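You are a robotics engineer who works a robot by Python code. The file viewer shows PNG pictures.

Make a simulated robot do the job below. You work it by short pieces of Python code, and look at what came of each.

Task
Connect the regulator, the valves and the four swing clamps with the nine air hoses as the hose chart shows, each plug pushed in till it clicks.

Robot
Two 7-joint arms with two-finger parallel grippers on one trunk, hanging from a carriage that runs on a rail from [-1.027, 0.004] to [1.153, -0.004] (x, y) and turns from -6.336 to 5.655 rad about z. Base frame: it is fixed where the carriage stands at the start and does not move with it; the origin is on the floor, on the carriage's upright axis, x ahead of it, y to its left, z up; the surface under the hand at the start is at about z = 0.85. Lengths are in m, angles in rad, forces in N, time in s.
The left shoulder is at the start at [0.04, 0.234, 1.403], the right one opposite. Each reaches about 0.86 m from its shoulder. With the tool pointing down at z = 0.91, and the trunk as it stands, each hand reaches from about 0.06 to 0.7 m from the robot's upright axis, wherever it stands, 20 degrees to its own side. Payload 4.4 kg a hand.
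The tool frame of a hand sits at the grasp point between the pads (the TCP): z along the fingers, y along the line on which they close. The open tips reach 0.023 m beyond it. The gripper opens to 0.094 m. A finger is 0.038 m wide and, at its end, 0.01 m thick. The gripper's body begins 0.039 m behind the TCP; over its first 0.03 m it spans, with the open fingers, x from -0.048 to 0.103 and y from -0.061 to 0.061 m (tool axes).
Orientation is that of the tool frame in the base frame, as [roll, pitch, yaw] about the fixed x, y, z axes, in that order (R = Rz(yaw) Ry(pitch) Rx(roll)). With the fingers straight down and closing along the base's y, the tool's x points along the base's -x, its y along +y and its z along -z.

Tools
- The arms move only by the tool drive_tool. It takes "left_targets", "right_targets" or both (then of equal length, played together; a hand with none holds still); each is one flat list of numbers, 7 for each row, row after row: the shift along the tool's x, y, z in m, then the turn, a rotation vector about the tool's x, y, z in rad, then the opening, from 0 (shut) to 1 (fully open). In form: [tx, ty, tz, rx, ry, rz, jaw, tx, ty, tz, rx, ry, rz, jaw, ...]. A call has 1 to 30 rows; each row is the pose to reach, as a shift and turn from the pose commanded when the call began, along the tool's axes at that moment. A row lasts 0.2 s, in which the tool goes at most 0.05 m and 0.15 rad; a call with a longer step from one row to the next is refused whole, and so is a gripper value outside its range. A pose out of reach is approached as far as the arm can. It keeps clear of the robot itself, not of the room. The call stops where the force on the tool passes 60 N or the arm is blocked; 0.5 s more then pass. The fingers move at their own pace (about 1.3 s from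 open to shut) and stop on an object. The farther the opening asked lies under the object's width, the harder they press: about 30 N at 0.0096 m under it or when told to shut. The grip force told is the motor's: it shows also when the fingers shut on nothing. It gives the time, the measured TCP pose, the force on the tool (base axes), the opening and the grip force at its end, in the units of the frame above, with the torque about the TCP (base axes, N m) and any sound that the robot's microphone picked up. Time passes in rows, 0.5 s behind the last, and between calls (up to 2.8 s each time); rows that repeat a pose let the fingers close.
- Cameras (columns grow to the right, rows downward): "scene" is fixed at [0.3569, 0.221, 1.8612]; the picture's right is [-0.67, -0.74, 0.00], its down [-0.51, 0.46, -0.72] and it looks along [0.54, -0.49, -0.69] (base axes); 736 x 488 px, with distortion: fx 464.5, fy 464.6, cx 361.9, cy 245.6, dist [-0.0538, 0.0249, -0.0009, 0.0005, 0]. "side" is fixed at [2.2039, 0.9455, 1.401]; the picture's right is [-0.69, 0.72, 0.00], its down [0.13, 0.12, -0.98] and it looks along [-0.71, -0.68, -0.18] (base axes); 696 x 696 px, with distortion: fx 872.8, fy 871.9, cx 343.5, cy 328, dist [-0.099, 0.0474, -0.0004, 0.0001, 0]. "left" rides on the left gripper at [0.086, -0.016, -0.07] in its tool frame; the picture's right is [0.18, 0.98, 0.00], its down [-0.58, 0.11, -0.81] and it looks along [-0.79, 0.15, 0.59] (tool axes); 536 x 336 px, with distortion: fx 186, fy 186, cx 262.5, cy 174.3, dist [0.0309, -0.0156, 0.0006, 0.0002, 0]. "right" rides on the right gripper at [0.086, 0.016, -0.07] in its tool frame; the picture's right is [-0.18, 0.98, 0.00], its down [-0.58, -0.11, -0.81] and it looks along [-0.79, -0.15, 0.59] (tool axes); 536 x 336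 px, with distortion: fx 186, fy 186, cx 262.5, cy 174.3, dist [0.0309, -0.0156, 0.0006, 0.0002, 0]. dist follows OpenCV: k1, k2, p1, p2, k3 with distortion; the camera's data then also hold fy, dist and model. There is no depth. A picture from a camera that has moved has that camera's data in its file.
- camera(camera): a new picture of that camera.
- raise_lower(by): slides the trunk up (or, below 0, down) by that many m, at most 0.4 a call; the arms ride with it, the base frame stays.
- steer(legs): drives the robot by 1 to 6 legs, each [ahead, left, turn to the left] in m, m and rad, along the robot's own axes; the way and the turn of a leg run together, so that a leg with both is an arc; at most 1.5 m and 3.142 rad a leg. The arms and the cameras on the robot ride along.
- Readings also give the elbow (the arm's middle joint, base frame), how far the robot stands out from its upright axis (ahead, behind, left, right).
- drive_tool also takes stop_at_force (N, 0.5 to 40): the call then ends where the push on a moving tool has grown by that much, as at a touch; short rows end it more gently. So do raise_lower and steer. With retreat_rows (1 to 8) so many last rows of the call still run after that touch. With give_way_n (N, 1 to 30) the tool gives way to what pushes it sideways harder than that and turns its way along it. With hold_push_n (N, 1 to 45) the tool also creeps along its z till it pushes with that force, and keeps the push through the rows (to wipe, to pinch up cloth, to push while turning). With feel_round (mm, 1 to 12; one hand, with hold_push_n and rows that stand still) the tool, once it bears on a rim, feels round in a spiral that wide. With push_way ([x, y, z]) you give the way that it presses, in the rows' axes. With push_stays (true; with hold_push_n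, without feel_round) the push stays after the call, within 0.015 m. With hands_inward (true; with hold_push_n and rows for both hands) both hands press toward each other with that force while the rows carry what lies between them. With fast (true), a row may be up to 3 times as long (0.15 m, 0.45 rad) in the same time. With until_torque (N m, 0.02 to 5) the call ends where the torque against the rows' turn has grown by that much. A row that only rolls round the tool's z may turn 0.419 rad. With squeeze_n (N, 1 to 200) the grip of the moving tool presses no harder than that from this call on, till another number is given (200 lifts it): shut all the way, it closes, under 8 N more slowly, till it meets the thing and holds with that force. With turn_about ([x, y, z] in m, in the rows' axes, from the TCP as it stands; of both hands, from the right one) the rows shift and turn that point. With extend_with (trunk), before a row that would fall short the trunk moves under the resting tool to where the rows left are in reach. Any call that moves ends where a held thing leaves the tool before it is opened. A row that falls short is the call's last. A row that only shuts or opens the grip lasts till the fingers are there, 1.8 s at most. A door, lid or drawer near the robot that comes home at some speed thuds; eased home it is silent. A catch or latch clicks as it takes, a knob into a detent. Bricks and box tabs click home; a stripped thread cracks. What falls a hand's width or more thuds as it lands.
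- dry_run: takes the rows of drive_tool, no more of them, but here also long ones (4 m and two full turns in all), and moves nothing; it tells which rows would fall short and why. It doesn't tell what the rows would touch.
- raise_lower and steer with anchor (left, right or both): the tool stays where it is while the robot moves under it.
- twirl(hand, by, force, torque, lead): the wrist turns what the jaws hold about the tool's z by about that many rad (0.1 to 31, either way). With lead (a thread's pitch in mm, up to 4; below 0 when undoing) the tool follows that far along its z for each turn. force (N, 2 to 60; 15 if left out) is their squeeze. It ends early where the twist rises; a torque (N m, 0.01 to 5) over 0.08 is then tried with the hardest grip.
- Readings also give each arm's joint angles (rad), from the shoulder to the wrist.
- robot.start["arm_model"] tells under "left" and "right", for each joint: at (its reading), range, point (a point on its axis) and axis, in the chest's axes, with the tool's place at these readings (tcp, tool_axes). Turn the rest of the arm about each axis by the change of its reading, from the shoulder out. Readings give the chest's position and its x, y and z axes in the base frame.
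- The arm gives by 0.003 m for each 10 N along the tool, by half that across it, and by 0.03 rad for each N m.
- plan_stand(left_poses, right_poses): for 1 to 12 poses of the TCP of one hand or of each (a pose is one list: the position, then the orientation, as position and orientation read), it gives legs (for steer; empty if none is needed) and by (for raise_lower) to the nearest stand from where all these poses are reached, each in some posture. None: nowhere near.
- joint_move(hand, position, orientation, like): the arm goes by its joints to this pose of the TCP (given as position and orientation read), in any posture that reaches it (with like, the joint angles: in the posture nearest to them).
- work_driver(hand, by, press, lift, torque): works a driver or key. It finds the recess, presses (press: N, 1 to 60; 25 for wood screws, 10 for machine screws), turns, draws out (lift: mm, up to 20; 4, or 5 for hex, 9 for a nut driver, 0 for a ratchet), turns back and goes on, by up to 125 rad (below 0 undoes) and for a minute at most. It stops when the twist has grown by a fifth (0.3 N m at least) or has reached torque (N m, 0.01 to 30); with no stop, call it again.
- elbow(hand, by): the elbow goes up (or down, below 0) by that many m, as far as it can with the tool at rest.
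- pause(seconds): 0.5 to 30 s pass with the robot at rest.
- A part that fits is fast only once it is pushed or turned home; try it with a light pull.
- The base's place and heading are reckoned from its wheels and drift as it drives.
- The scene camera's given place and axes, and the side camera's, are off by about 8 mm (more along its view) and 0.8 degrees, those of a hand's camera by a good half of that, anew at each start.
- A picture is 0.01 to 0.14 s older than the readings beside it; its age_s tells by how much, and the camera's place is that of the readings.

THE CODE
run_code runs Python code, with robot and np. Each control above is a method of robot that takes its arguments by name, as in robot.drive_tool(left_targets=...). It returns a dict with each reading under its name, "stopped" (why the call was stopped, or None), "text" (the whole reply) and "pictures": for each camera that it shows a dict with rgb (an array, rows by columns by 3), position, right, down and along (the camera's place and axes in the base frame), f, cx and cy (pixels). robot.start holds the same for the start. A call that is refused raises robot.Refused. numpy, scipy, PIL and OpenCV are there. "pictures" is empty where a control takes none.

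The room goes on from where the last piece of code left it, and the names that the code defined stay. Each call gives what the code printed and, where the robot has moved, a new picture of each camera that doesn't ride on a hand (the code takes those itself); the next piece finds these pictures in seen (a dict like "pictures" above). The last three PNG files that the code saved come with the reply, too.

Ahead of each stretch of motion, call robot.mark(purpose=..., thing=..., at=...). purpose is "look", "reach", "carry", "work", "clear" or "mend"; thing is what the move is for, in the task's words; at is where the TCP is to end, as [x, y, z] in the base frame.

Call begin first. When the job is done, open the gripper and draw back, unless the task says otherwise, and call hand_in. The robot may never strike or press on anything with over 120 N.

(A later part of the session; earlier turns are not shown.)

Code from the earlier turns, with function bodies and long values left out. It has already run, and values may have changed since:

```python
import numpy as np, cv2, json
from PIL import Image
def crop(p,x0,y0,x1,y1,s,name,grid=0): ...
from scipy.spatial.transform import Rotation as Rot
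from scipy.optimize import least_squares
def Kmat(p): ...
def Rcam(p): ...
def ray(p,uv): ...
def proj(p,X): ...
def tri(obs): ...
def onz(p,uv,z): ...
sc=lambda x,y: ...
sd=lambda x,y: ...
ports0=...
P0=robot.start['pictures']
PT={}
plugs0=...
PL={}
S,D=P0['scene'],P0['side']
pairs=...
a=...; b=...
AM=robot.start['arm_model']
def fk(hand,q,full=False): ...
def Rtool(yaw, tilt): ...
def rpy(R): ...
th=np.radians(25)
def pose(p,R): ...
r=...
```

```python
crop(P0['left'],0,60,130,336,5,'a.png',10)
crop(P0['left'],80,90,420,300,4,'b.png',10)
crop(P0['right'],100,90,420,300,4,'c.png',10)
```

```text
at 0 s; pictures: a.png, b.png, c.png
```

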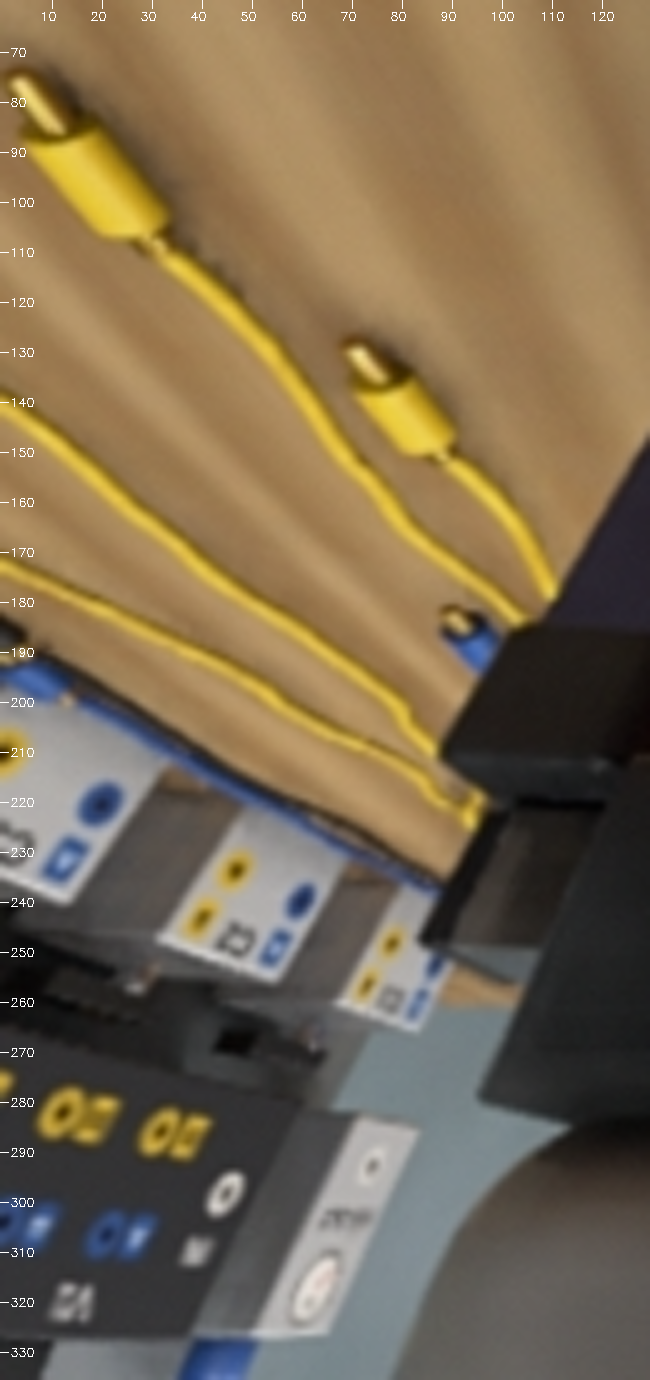

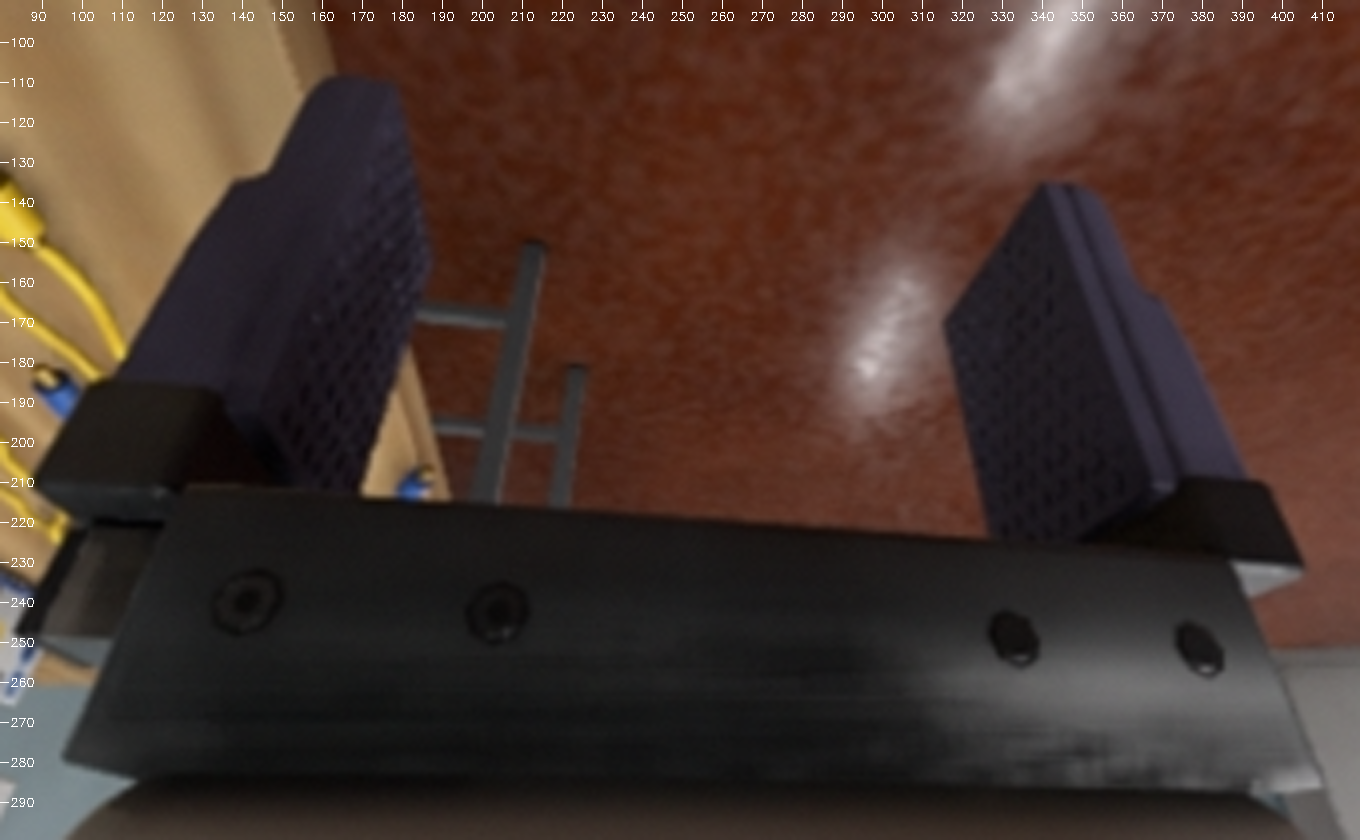

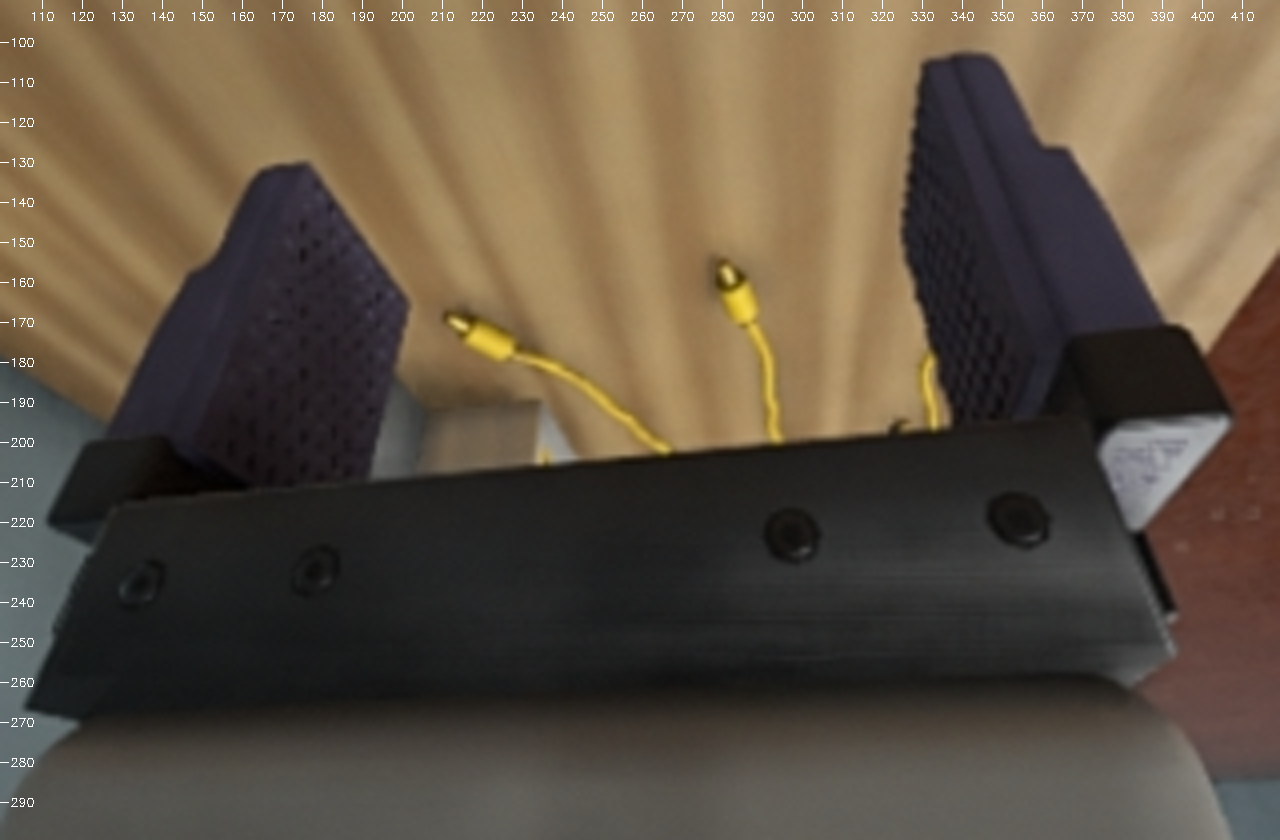

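```python
def ik(hand,p,R,q0,it=60):
    rg=np.array(AM[hand]['range']);q=np.array(q0,float)
    for _ in range(it):
        pp,RR,pts,axs=fk(hand,q,True)
        e=np.r_[p-pp,0.3*Rot.from_matrix(R@RR.T).as_rotvec()]
        if np.linalg.norm(e)<2e-4: return q,True
        J=np.vstack([np.cross(axs,pp-pts).T,0.3*axs.T])
        dq=J.T@np.linalg.solve(J@J.T+1e-4*np.eye(6),e)
        dq*=min(1,0.4/np.abs(dq).max());q=np.clip(q+dq,rg[:,0],rg[:,1])
    return q,False
rng=np.random.default_rng(0)
def best(hand,p,R,n=14):
    rg=np.array(AM[hand]['range']);b=(-1,None)
    for i in range(n):
        q0=np.clip(np.array(AM['right']['at'])*0+[0.3,0.8,-0.5,1.6,0.5*(1 if hand=='right' else 1),-1.2,0]+rng.normal(0,[.4,.4,.5,.3,.6,.4,1]),rg[:,0],rg[:,1])
        q,ok=ik(hand,p,R,q0,40)
        if ok:
            m=np.min(np.minimum(q-rg[:,0],rg[:,1]-q))
            if m>b[0]: b=(m,q)
    return b
X0=1.03
def rel(p,yaw,cz): return np.array([-p[1],p[0]-X0,p[2]-cz]),Rtool(yaw+np.pi/2,th)
tests=[('left',[1.40,-0.41,0.88],0.4),('left',[1.40,-0.21,0.88],0),('left',[1.18,-0.13,0.88],0.5),('left',[1.12,-0.23,0.88],0),('left',[1.15,-0.41,0.88],-0.3),
('left',[1.29,-0.46,0.91],-np.pi/2),('left',[1.07,-0.46,0.91],-np.pi/2),('left',[0.91,-0.46,1.09],-np.pi/2),('left',[1.33,-0.46,1.04],-np.pi/2),('left',[1.12,-0.46,1.09],-np.pi/2),
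('right',[0.59,-0.25,0.88],np.pi),('right',[0.65,-0.5,0.88],np.pi+0.5),('right',[0.91,-0.1,0.88],np.pi-0.6),('right',[0.75,-0.46,0.91],-np.pi/2),('right',[0.97,-0.46,0.91],-np.pi/2),('right',[1.125,-0.46,1.09],-np.pi/2),('right',[1.2,-0.46,1.07],-np.pi/2)]
for cz in (1.40,1.48,1.56):
    print('chest',cz)
    for h,p,y in tests:
        m,q=best(h,*rel(p,y,cz),n=8)
        if q is None: print(h,p,'none');continue
        el=fk(h,q,True)[2][3]
        print(h,p,round(m,2),np.round(q,2),np.round(el+[0,0,cz],2))
```

```text
chest 1.4
left [1.4, -0.41, 0.88] 0.31 [ 0.36  0.71 -0.84  1.53  0.53 -1.69  2.57] [0.17 0.46 1.13]
left [1.4, -0.21, 0.88] 0.45 [-0.52  0.17  0.08  2.06 -0.25 -1.56  1.59] [-0.11  0.3   1.06]
left [1.18, -0.13, 0.88] 0.18 [-0.59 -0.07 -0.39  2.05 -0.58 -1.83  2.34] [-0.14  0.2   1.07]
left [1.12, -0.23, 0.88] 0.08 [-0.44 -0.32 -0.35  1.86 -0.85 -1.63  1.79] [-0.08  0.11  1.07]
left [1.15, -0.41, 0.88] 0.24 [ 0.14  0.06 -0.61  1.56 -0.29 -1.77  1.82] [0.12 0.24 1.03]
left [1.29, -0.46, 0.91] 0.74 [ 0.77  0.86 -1.54  1.77  0.44 -0.97  1.28] [0.23 0.5  1.21]
left [1.07, -0.46, 0.91] 0.62 [ 0.41  0.26 -1.03  1.62  0.12 -1.38  1.02] [0.2  0.31 1.07]
left [0.91, -0.46, 1.09] 0.21 [ 0.83 -0.04 -1.24  1.64  0.37 -1.79  1.31] [0.32 0.19 1.16]
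left [1.33, -0.46, 1.04] 0.45 [ 1.05  1.09 -1.6   2.06  0.68 -1.08  1.22] [0.21 0.55 1.3 ]
left [1.12, -0.46, 1.09] 0.37 [ 0.92  0.55 -1.32  2.07  0.6  -1.64  1.35] [0.31 0.41 1.2 ]
right [0.59, -0.25, 0.88] 0.57 [-0.17  1.04 -0.68  1.94  0.35 -1.43  2.41] [ 0.03 -0.55  1.19]
right [0.65, -0.5, 0.88] 0.66 [ 0.41  0.67 -0.8   1.41  0.33 -1.35  1.67] [ 0.18 -0.45  1.13]
right [0.91, -0.1, 0.88] 0.42 [ 0.75  0.37 -2.15  2.04  0.84 -1.56 -2.1 ] [ 0.27 -0.34  1.13]
right [0.75, -0.46, 0.91] 0.74 [ 0.31  0.78 -0.86  1.77  0.41 -1.09  0.85] [ 0.14 -0.48  1.14]
right [0.97, -0.46, 0.91] 0.63 [ 0.35  0.27 -0.93  1.65  0.09 -1.38  0.94] [ 0.18 -0.31  1.06]
right [1.125, -0.46, 1.09] 0.15 [ 0.42 -0.23 -0.78  1.71 -0.18 -1.86  0.74] [ 0.21 -0.13  1.08]
right [1.2, -0.46, 1.07] 0.22 [ 0.79 -0.18 -1.23  1.45  0.27 -1.73  1.26] [ 0.3  -0.14  1.15]
chest 1.48
left [1.4, -0.41, 0.88] 0.49 [ 0.31  0.54 -0.75  1.24  0.37 -1.52  2.46] [0.16 0.41 1.17]
left [1.4, -0.21, 0.88] 0.63 [-0.47  0.26 -0.05  1.79 -0.23 -1.38  1.78] [-0.09  0.33  1.14]
left [1.18, -0.13, 0.88] 0.33 [-0.5   0.01 -0.43  1.78 -0.45 -1.68  2.52] [-0.11  0.22  1.14]
left [1.12, -0.23, 0.88] 0.34 [-0.27 -0.06 -0.56  1.59 -0.56 -1.64  2.16] [-0.03  0.2   1.11]
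left [1.15, -0.41, 0.88] 0.46 [ 0.2   0.08 -0.72  1.28 -0.21 -1.55  1.98] [0.14 0.24 1.12]
left [1.29, -0.46, 0.91] 0.99 [ 0.49  0.72 -1.25  1.52  0.34 -0.87  1.1 ] [0.19 0.46 1.22]
left [1.07, -0.46, 0.91] 0.63 [ 0.41  0.23 -1.11  1.37  0.08 -1.15  1.09] [0.2  0.29 1.15]
left [0.91, -0.46, 1.09] 0.35 [ 0.68 -0.05 -1.23  1.5   0.21 -1.63  1.23] [0.28 0.19 1.2 ]
left [1.33, -0.46, 1.04] 0.62 [ 0.59  0.97 -1.19  1.89  0.53 -1.06  1.05] [0.18 0.53 1.29]
left [1.12, -0.46, 1.09] 0.37 [ 0.39  0.35 -0.84  1.93  0.2  -1.64  0.89] [0.2  0.34 1.16]
right [0.59, -0.25, 0.88] 0.68 [-0.3   0.69 -0.37  1.67  0.12 -1.33  2.09] [-0.02 -0.46  1.19]
right [0.65, -0.5, 0.88] 0.85 [ 0.32  0.44 -0.57  1.11  0.11 -1.16  1.51] [ 0.18 -0.38  1.16]
right [0.91, -0.1, 0.88] 0.5 [ 0.58  0.37 -2.06  1.77  0.73 -1.47 -2.28] [ 0.23 -0.34  1.17]
right [0.75, -0.46, 0.91] 1.0 [ 0.2   0.61 -0.74  1.52  0.32 -0.94  0.71] [ 0.13 -0.43  1.17]
right [0.97, -0.46, 0.91] 0.61 [ 0.3   0.21 -0.92  1.4   0.02 -1.15  0.93] [ 0.17 -0.29  1.13]
right [1.125, -0.46, 1.09] 0.36 [ 0.67  0.01 -1.22  1.57  0.23 -1.64  1.22] [ 0.28 -0.21  1.19]
right [1.2, -0.46, 1.07] 0.24 [ 0.75 -0.17 -1.34  1.29  0.27 -1.53  1.33] [ 0.29 -0.14  1.22]
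chest 1.56
left [1.4, -0.41, 0.88] 0.59 [ 0.38  0.39 -0.8   0.81  0.33 -1.24  2.41] [0.19 0.36 1.24]
left [1.4, -0.21, 0.88] 0.73 [-0.25  0.55 -0.58  1.46 -0.04 -1.22  2.28] [-0.01  0.42  1.24]
left [1.18, -0.13, 0.88] 0.37 [-0.41 -0.03 -0.39  1.45 -0.45 -1.45  2.59] [-0.08  0.21  1.21]
left [1.12, -0.23, 0.88] 0.44 [-0.09  0.04 -0.78  1.25 -0.34 -1.49  2.44] [0.03 0.23 1.18]
left [1.15, -0.41, 0.88] 0.38 [ 0.27 -0.02 -0.71  0.86 -0.26 -1.26  2.05] [0.16 0.21 1.21]
left [1.29, -0.46, 0.91] 0.96 [ 0.41  0.56 -1.19  1.2   0.29 -0.68  1.02] [0.18 0.41 1.26]
left [1.07, -0.46, 0.91] 0.54 [ 0.48  0.14 -1.28  1.01  0.1  -0.88  1.22] [0.22 0.26 1.23]
left [0.91, -0.46, 1.09] 0.36 [ 0.75 -0.04 -1.47  1.31  0.32 -1.39  1.4 ] [0.3  0.19 1.29]
left [1.33, -0.46, 1.04] 0.84 [ 0.39  0.83 -1.04  1.67  0.43 -0.95  0.94] [0.16 0.49 1.31]
left [1.12, -0.46, 1.09] 0.66 [ 0.61  0.48 -1.28  1.75  0.31 -1.35  1.23] [0.25 0.38 1.28]
right [0.59, -0.25, 0.88] 0.88 [-0.19  0.57 -0.44  1.34  0.04 -1.12  2.09] [ 0.01 -0.43  1.24]
right [0.65, -0.5, 0.88] 0.55 [ 0.43  0.25 -0.46  0.59 -0.05 -0.82  1.46] [ 0.22 -0.31  1.24]
right [0.91, -0.1, 0.88] 0.37 [ 0.25  0.35 -1.67  1.44  0.48 -1.45 -2.63] [ 0.13 -0.34  1.21]
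right [0.75, -0.46, 0.91] 1.01 [ 0.46  0.61 -1.28  1.19  0.32 -0.63  1.07] [ 0.19 -0.42  1.27]
right [0.97, -0.46, 0.91] 0.61 [ 0.62  0.21 -1.58  1.05  0.24 -0.85  1.42] [ 0.26 -0.28  1.26]
right [1.125, -0.46, 1.09] 0.39 [ 0.59 -0.01 -1.24  1.38  0.14 -1.44  1.21] [ 0.26 -0.2   1.25]
right [1.2, -0.46, 1.07] 0.12 [ 0.48 -0.28 -1.03  1.06 -0.11 -1.33  1.08] [ 0.22 -0.1   1.25]
at 0 s; pictures: none, as the robot has not moved
```

```python
from scipy.interpolate import CubicSpline, PchipInterpolator
from scipy.spatial.transform import Slerp
last=dict(robot.start)
def upd(r):
    for k,v in r.items():
        if k!='pictures': last[k]=v
    return r
def cur(h): return np.array(last[h+'_position']),Rot.from_euler('xyz',last[h+'_orientation']).as_matrix()
JAW={'left':1.0,'right':1.0}
def dense(h,wps,start=None):
    p0,R0=start or cur(h)
    ps=[p0]+[np.array(w[0],float) for w in wps];Rs=[R0]+[w[1] for w in wps]
    js=[JAW[h]]
    for w in wps: js.append(js[-1] if len(w)<3 or w[2] is None else w[2])
    ang=[np.linalg.norm(Rot.from_matrix(Rs[i].T@Rs[i+1]).as_rotvec()) for i in range(len(wps))]
    d=[max(np.linalg.norm(ps[i+1]-ps[i]),ang[i]/3,1e-4) for i in range(len(wps))]
    t=np.r_[0,np.cumsum(d)];tt=np.linspace(0,t[-1],600)
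    Pp=PchipInterpolator(t,np.array(ps))(tt) if len(ps)>2 else np.array([ps[0]+(ps[1]-ps[0])*x/t[-1] for x in tt])
    ca=np.r_[0,np.cumsum(np.array(ang)+1e-7)]
    aa=PchipInterpolator(t,ca)(tt) if len(ps)>2 else ca[-1]*tt/t[-1]
    RR=Slerp(ca,Rot.from_matrix(np.array(Rs)))(np.clip(aa,0,ca[-1]))
    jj=np.array([js[min(np.searchsorted(t,x,side='left'),len(js)-1)] for x in tt]);jj[0]=js[1]
    c=np.r_[0,np.cumsum(np.maximum(np.linalg.norm(np.diff(Pp,axis=0),axis=1)/0.05,np.abs(np.diff(aa))/0.15)+1e-9)]
    return p0,R0,Pp,RR,jj,c
def prof(n,a=0.22,b=0.3):
    x=np.linspace(0,1,400);v=np.minimum(1,np.minimum(0.25+0.75*x/a,0.12+0.88*(1-x)/b));s=np.cumsum(v);s=(s-s[0])/(s[-1]-s[0])
    return np.interp(np.arange(1,n+1)/n,x,s)
def mkrows(D_,n):
    p0,R0,Pp,RR,jj,c=D_;rows=[]
    for s in prof(n):
        x=np.interp(s*c[-1],c,np.arange(len(c)));i=int(min(np.floor(x),len(c)-2));f=x-i
        p=Pp[i]*(1-f)+Pp[i+1]*f;R=(RR[i]*Rot.from_rotvec((RR[i].inv()*RR[i+1]).as_rotvec()*f)).as_matrix()
        rows.append(np.r_[R0.T@(p-p0),Rot.from_matrix(R0.T@R).as_rotvec(),jj[int(round(x))]])
    return np.array(rows)
def plan(left=None,right=None,speed=0.85,nmin=3):
    Ds={h:dense(h,w) for h,w in(('left',left),('right',right)) if w}
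    n=nmin
    while max(D_[5][-1]*np.diff(np.r_[0,prof(n)]).max() for D_ in Ds.values())>speed: n+=1
    if n>30:
        assert max(D_[5][-1]*np.diff(np.r_[0,prof(30)]).max() for D_ in Ds.values())<0.98,('too long',n)
        n=30
    return {h+'_targets':[float(x) for x in mkrows(D_,n).ravel()] for h,D_ in Ds.items()}
def show(r):
    s=f"t={r.get('time_s')} stopped={r.get('stopped')}"
    for h in('left','right'):
        if h+'_position' in r: s+=f"\n {h}: p={r[h+'_position']} o={r[h+'_orientation']} F={r.get(h+'_wrist_force')} T={r.get(h+'_ft_torque')} open={r.get(h+'_opening')} g={r.get(h+'_grasp_force')} q={r.get(h+'_joint angles')}"
    known=('time_s','left_','right_','trunk travel','robot x','stands out','chest ')
    for l in r['text'].split('\n'):
        if not l.startswith(known): s+='\n | '+l
    print(s)
def go(left=None,right=None,speed=0.85,nmin=3,dry=False,quiet=False,**kw):
    a=plan(left,right,speed,nmin)
    if dry:
        r=robot.dry_run(**a);print(len(list(a.values())[0])//7,'rows:',r['text']);return r
    r=upd(robot.drive_tool(**a,**kw))
    for k,v in a.items(): JAW[k.split('_')[0]]=v[-1]
    if not quiet: show(r)
    return r
rad=np.radians
Lready=([0.31,0.27,0.93],Rtool(0,rad(25)),0.45);Rready=([0.31,-0.16,0.93],Rtool(0,rad(25)),0.45)
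go(left=[Lready],right=[Rready],dry=True)
```

```text
9 rows: every row is in reach
at 0 s; pictures: scene, side
```

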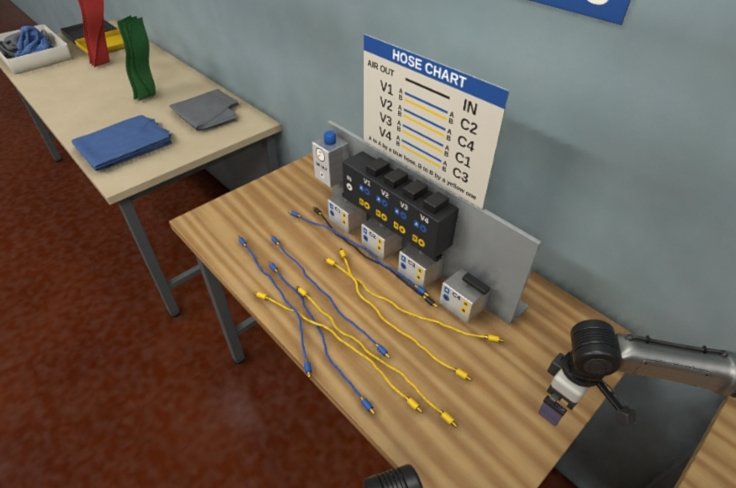

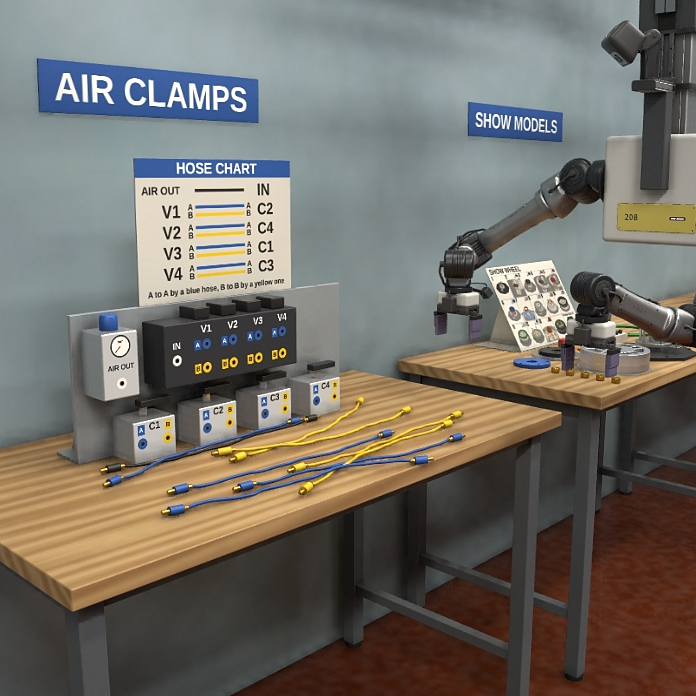

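```python
robot.mark(purpose="reach",thing="air hoses",at=[1.30,-0.31,1.04])
show(upd(robot.raise_lower(by=0.1)))
go(left=[([0.31,0.27,1.04],Rtool(0,rad(25)),0.45)],right=[([0.31,-0.16,1.04],Rtool(0,rad(25)),0.45)])
print(last['stands out'],last['left_elbow'],last['right_elbow'],last['chest position'])
```

```text
t=1.8 stopped=None
 left: p=[0.4882, 0.0452, 1.1095] o=[3.139, -0.001, -3.141] F=[0.6, 0.0, -0.1] T=[-0.05, -0.03, -0.01] open=0.0938 g=0.1 q=[0.386, -0.131, -0.396, 1.578, 0.037, -1.984, 0.431]
 right: p=[0.4184, -0.3658, 1.1316] o=[-3.139, 0.0, -3.139] F=[-0.7, 0.4, 0.1] T=[-0.05, -0.01, 0.02] open=0.0941 g=0.0 q=[0.328, 0.965, -0.574, 1.93, 0.977, -1.618, 0.616]
t=4.1 stopped=None
 left: p=[0.3098, 0.2705, 1.0396] o=[-3.14, 0.435, 3.139] F=[0.6, -0.9, -0.1] T=[0.01, 0.02, 0.0] open=0.042 g=0.0 q=[-0.408, 0.361, -0.124, 2.199, 0.147, -1.307, 0.314]
 right: p=[0.3091, -0.1586, 1.0414] o=[3.137, 0.436, 3.137] F=[-0.2, -0.3, -0.4] T=[-0.01, 0.0, 0.01] open=0.0424 g=0.1 q=[0.009, 0.621, -0.888, 2.182, 0.014, -1.442, 1.035]
 | left joints allow a turn about the tool's z of: [5.061, -1.222]
 | right joints allow a turn about the tool's z of: [2.443, -5.411]
[0.337, 0.142, 0.432, 0.513] [-0.0711, 0.3614, 1.1692] [0.0627, -0.4346, 1.1811] [-0.0011, -0.0007, 1.5031]
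at 4 s; pictures: scene, side
```

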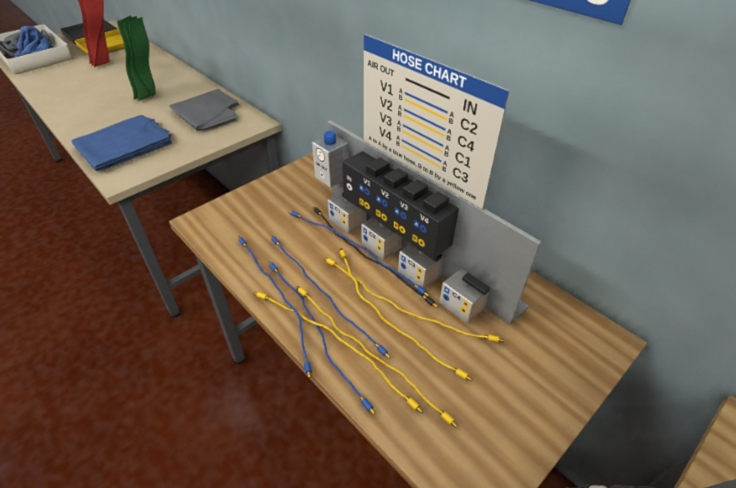

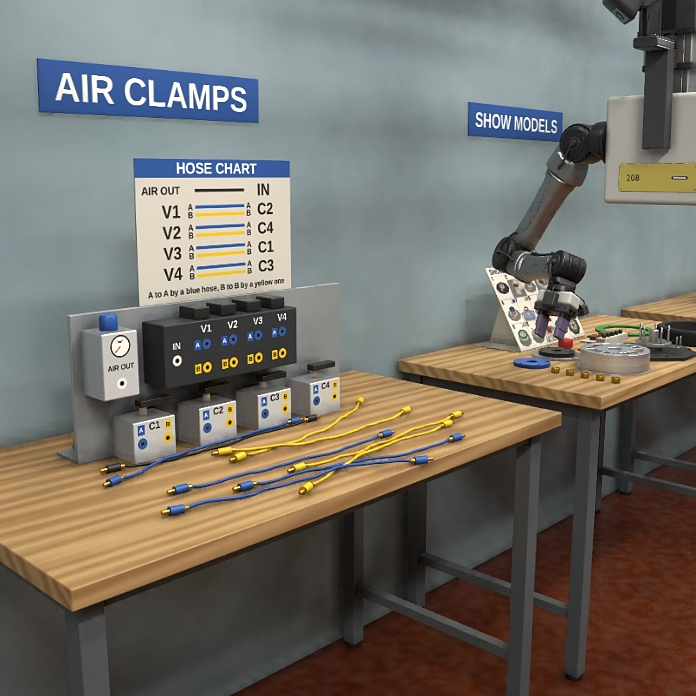

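```python
SNAP=[]
def snap(names=('left','right'),tag=''):
    out={}
    for n in names:
        r=robot.camera(camera=n);p=r['pictures'][n]
        p=dict(p);p['name']=n;p['tag']=tag;p['t']=last['time_s']
        if n in('left','right'):
            p['tcp'],p['Rt']=cur(n);p['open']=last[n+'_opening']
        else:
            p['hands']={h:(cur(h),last[h+'_opening']) for h in('left','right')}
        p['id']=len(SNAP);SNAP.append(p);out[n]=p
    return out
A1=snap(('left','right','scene','side'),'ready0')
print(robot.camera(camera='left')['text'])
show(upd(robot.steer(legs=[[0,0,-np.pi/2],[0,1.03,0]])))
print(last['robot x, y, heading'],last['chest position'],last['chest axes'])
A2=snap(('left','right','scene','side'),'ready')
for A in (A1,A2):
  for h in('left','right'):
    p=A[h];print(h,p['Rt'].T@(p['position']-p['tcp']),Rot.from_matrix(p['Rt'].T@Rcam(p)).as_rotvec())
crop(A2['left'],0,0,536,336,2.5,'a.png',20);crop(A2['right'],0,0,536,336,2.5,'b.png',20)
```

```text
taken
t=13.5 stopped=None
 left: p=[1.285, -0.3186, 1.0413] o=[-3.139, 0.435, 1.55] F=[-0.3, -0.3, -0.1] T=[0.0, 0.01, -0.01] open=0.042 g=0.0 q=[-0.408, 0.36, -0.124, 2.199, 0.147, -1.309, 0.314]
 right: p=[0.8554, -0.3124, 1.0423] o=[3.136, 0.433, 1.548] F=[0.1, -0.7, -0.5] T=[0.03, -0.02, -0.03] open=0.0424 g=0.1 q=[0.009, 0.623, -0.888, 2.182, 0.016, -1.442, 1.033]
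[1.0201, 0.0011, -1.591] [1.0204, -0.0042, 1.5026] [[-0.0185, -0.9998, 0.0001], [0.9998, -0.0185, 0.0001], [-0.0001, 0.0001, 1.0]]
left [ 0.0863 -0.0144 -0.0706] [-0.7798 -0.6479  1.2747]
right [ 0.0875  0.0161 -0.0695] [-0.6754 -0.8154  1.6115]
left [ 0.0856 -0.0168 -0.0675] [-0.7814 -0.6467  1.2747]
right [ 0.0885  0.0149 -0.0676] [-0.6795 -0.8182  1.6098]
at 13 s; pictures: scene, side, a.png, b.png
```

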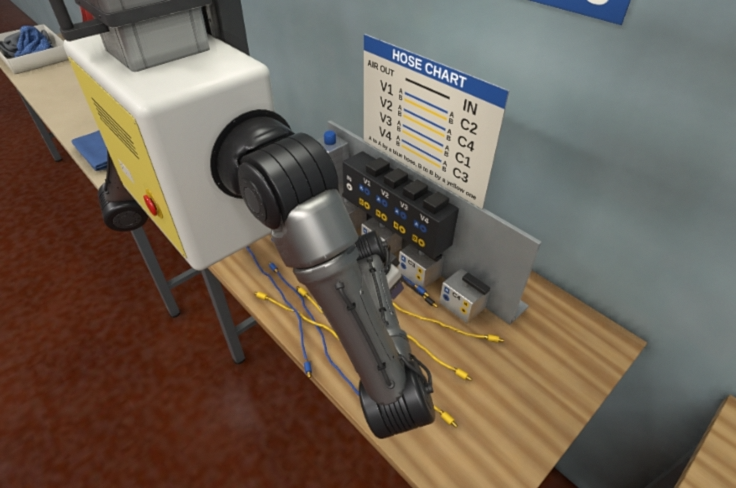

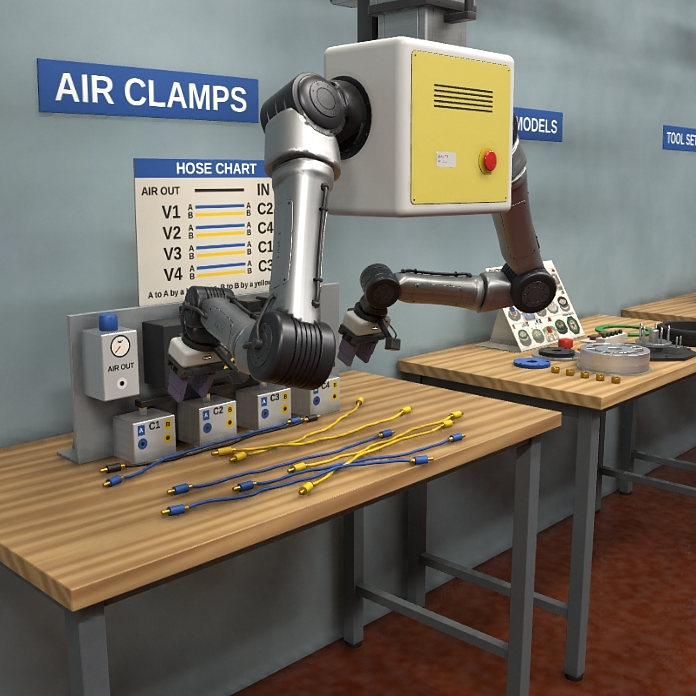

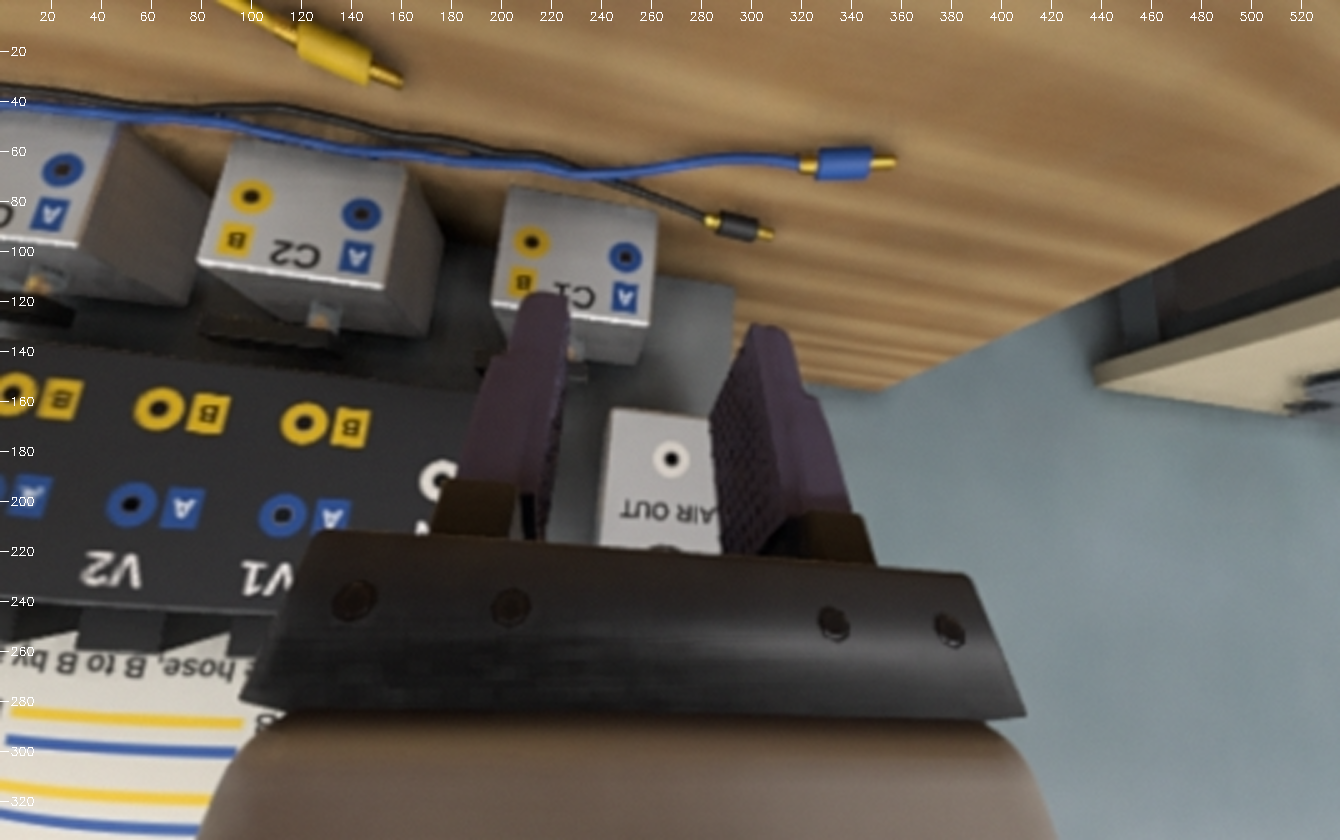

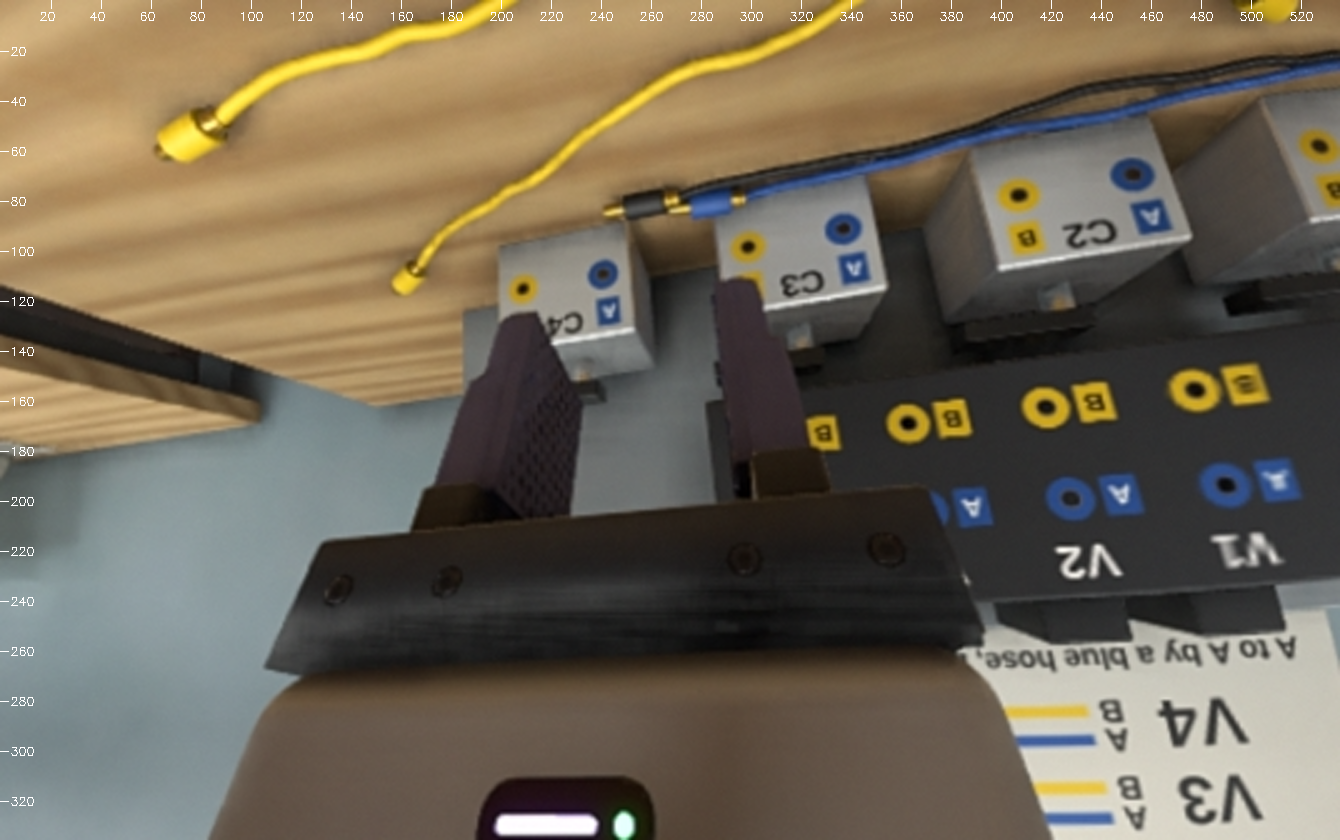

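```python
for h in('left','right'): print(h,A1[h]['position'],A2[h]['position'],A1[h]['tcp'],A2[h]['tcp'])
hp=lambda x,y,s=2.5,x0=0,y0=0:(x0+(x+0.5)/s-0.5,y0+(y+0.5)/s-0.5)
for h in('left','right'):
    p=dict(P0[h]);p['name']=h;p['tcp']=np.array(robot.start[h+'_position']);p['Rt']=Rot.from_euler('xyz',robot.start[h+'_orientation']).as_matrix();p['open']=robot.start[h+'_opening'];p['tag']='start';p['id']=len(SNAP);SNAP.append(p);P0[h]=p
for n in('scene','side'): P0[n]['name']=n;P0[n]['tag']='start'
oL={'C3A':(62,170),'C2B':(251,196),'C2A':(361,214),'C1B':(532,242),'C1A':(625,257),'V3B':(14,394),'V2B':(159,409),'V1B':(304,423),'V2A':(131,504),'V1A':(282,515),'OUT':(671,459)}
oR={'C4B':(523,289),'C4A':(603,274),'C3B':(748,246),'C3A':(843,229),'C2B':(1019,195),'C2A':(1132,174),'C1B':(1319,146),'V3B':(908,423),'V2B':(1046,407),'V1B':(1195,390),'V2A':(1070,498),'V1A':(1226,485)}
for k in oL:
    if k in oR: print(k,tri([(A2['left'],hp(*oL[k])),(A2['right'],hp(*oR[k]))]))
def fitport(p,X,uv0=None,ro=0.011,ri=0.0042,free_r=False,nrm=None):
    # sub-pixel centre of a port ring; X approximate 3D place (for the local shape)
    X=np.array(X);c=proj(p,X);e=1e-3
    A=np.array([(proj(p,X+[e,0,0])-proj(p,X-[e,0,0]))/(2*e),(proj(p,X+[0,0,e])-proj(p,X-[0,0,e]))/(2*e)]).T
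    Ai=np.linalg.inv(A);uv=np.array(uv0 if uv0 is not None else c,float);im=p['rgb'].astype(float)
    for it in range(3):
        Rr=int(np.abs(A).sum(1).max()*ro*1.3+3)
        xs,ys=np.meshgrid(np.arange(int(uv[0])-Rr,int(uv[0])+Rr+2),np.arange(int(uv[1])-Rr,int(uv[1])+Rr+2))
        G=np.c_[xs.ravel(),ys.ravel()];G=G[(G[:,0]>=0)&(G[:,1]>=0)&(G[:,0]<im.shape[1])&(G[:,1]<im.shape[0])]
        r=np.linalg.norm((G-uv)@Ai.T,axis=1);G=G[r<ro*1.22];I=im[G[:,1],G[:,0]]
        def res(v):
            Q=(G-v[:2])@Ai.T;r=np.linalg.norm(Q,axis=1)+1e-9;g=np.linalg.norm((Q/r[:,None])@Ai,axis=1)+1e-9
            a,b=(v[3]*1e-3,v[4]*1e-3) if free_r else (ro,ri)
            mo=0.5+0.5*np.tanh((a-r)/g/v[2]);mi=0.5+0.5*np.tanh((b-r)/g/v[2])
            M=np.c_[1-mo,mo-mi,mi];return (M@np.linalg.lstsq(M,I,rcond=None)[0]-I).ravel()
        s=least_squares(res,np.r_[uv,1.0,[ro*1e3,ri*1e3] if free_r else []],loss='soft_l1',f_scale=8);uv=s.x[:2]
    return s.x,float(np.sqrt(np.mean(s.fun**2)))
for h,o in(('left',oL),('right',oR)):
    for k,uv in o.items():
        oo,d=ray(A2[h],hp(*uv));X=oo+d*(-0.5-oo[1])/d[1]
        print(h,k,X,np.array(hp(*uv)),*fitport(A2[h],X,hp(*uv),free_r=True))
```

```text
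left [0.2017 0.2565 1.0673] [ 1.2706 -0.2122  1.0665] [0.3098 0.2705 1.0396] [ 1.285  -0.3186  1.0413]
right [ 0.2005 -0.1423  1.0675] [ 0.8724 -0.204   1.0666] [ 0.3091 -0.1586  1.0414] [ 0.8554 -0.3124  1.0423]
C3A (array([ 0.9535, -0.4897,  0.8896]), [0.0022923989389220275, 0.0022923989389219634])
C2B (array([ 1.0539, -0.491 ,  0.8882]), [0.0023572724011827187, 0.0023572724011825816])
C2A (array([ 1.1141, -0.4921,  0.8874]), [0.002686229104736496, 0.0026862291047367076])
C1B (array([ 1.2161, -0.494 ,  0.8862]), [0.002784829932865178, 0.0027848299328650586])
V3B (array([ 0.97  , -0.4912,  1.0194]), [0.003421423621296161, 0.003421423621296542])
V2B (array([ 1.0402, -0.4912,  1.0192]), [0.0035913319711699076, 0.0035913319711699788])
V1B (array([ 1.1106, -0.4918,  1.0189]), [0.0034889490849076693, 0.0034889490849074087])
V2A (array([ 1.0407, -0.4914,  1.0693]), [0.0037504787003606707, 0.0037504787003605627])
V1A (array([ 1.1112, -0.4915,  1.0692]), [0.003525833114814187, 0.003525833114813779])
left C3A [ 0.9432 -0.5     0.8858] [24.5 67.7] [24.686  67.521   0.948  11.367   4.0477] 3.611426493968261
left C2B [ 1.048  -0.5     0.8853] [100.1  78.1] [100.1187  78.1965   1.1678  11.2211   4.4088] 5.111997219731264
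left C2A [ 1.1105 -0.5     0.8856] [144.1  85.3] [144.2976  85.2417   0.8808  11.2734   3.8272] 3.7497073547036557
left C1B [ 1.2152 -0.5     0.8857] [212.5  96.5] [212.2389  96.3431   1.1203  11.2006   4.2169] 4.4760349183927595
left C1A [ 1.2769 -0.5     0.8857] [249.7 102.5] [249.6978 102.3792   0.821   11.1936   3.5168] 4.379560410910729
left V3B [ 0.9612 -0.5     1.0214] [  5.3 157.3] [  4.3753 157.2313   1.2762  11.668    4.4964] 6.61440844948834
left V2B [ 1.0335 -0.5     1.0215] [ 63.3 163.3] [ 63.2708 163.1208   1.2598  11.6942   4.5271] 5.4613756374846165
left V1B [ 1.1063 -0.5     1.0212] [121.3 168.9] [121.3358 168.8649   1.1318  11.6928   4.4508] 5.957478223348528
left V2A [ 1.0336 -0.5     1.0732] [ 52.1 201.3] [ 52.1544 201.3362   1.3617  11.5608   3.8539] 3.754184815158586
left V1A [ 1.1064 -0.5     1.0729] [112.5 205.7] [112.6677 205.7606   1.0668  11.4594   3.9228] 4.385099989922867
left OUT [ 1.3188 -0.5     1.0205] [268.1 183.3] [268.1324 183.2309   1.2279  11.3541   4.1939] 2.436465822615644
right C4B [ 0.7298 -0.5     0.8812] [208.9 115.3] [208.7248 115.1023   1.0105  10.9995   4.2272] 4.073942885581907
right C4A [ 0.7917 -0.5     0.8807] [240.9 109.3] [240.7682 109.2518   0.749   11.2574   3.637 ] 4.195196565138882
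right C3B [ 0.8952 -0.5     0.8797] [298.9  98.1] [298.7855  98.3571   0.9872  11.1437   4.308 ] 3.4688318664977924
right C3A [ 0.9568 -0.5     0.8804] [336.9  91.3] [336.8331  91.0703   0.7856  11.2858   3.7972] 4.172879690210949
right C2B [ 1.0605 -0.5     0.8797] [407.3  77.7] [407.1099  77.6415   1.0246  11.139    4.428 ] 5.2412013385303755
right C2A [ 1.1219 -0.5     0.8792] [452.5  69.3] [452.6186  69.3429   0.8716  11.3302   3.9867] 4.245232492055406
right C1B [ 1.225  -0.5     0.8791] [527.3  58.1] [527.3442  58.0365   1.0119  11.1651   4.5781] 5.375981124256083
right V3B [ 0.9732 -0.5     1.0143] [362.9 168.9] [362.9068 168.9335   1.0346  11.5971   4.3542] 5.596373819538568
right V2B [ 1.0456 -0.5     1.014 ] [418.1 162.5] [417.9817 162.5771   1.0102  11.5838   4.5277] 6.22753768611604
right V1B [ 1.1179 -0.5     1.0139] [477.7 155.7] [477.5565 155.66     1.1691  11.3446   4.475 ] 6.772350511196072
right V2A [ 1.0457 -0.5     1.0655] [427.7 198.9] [427.8594 199.0862   1.0612  11.4243   4.2036] 3.6199869166165546
right V1A [ 1.1182 -0.5     1.0656] [490.1 193.7] [489.9069 193.6078   1.2684  11.2493   3.9895] 3.5943672044155894
at 13 s; pictures: none, as the robot has not moved
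```

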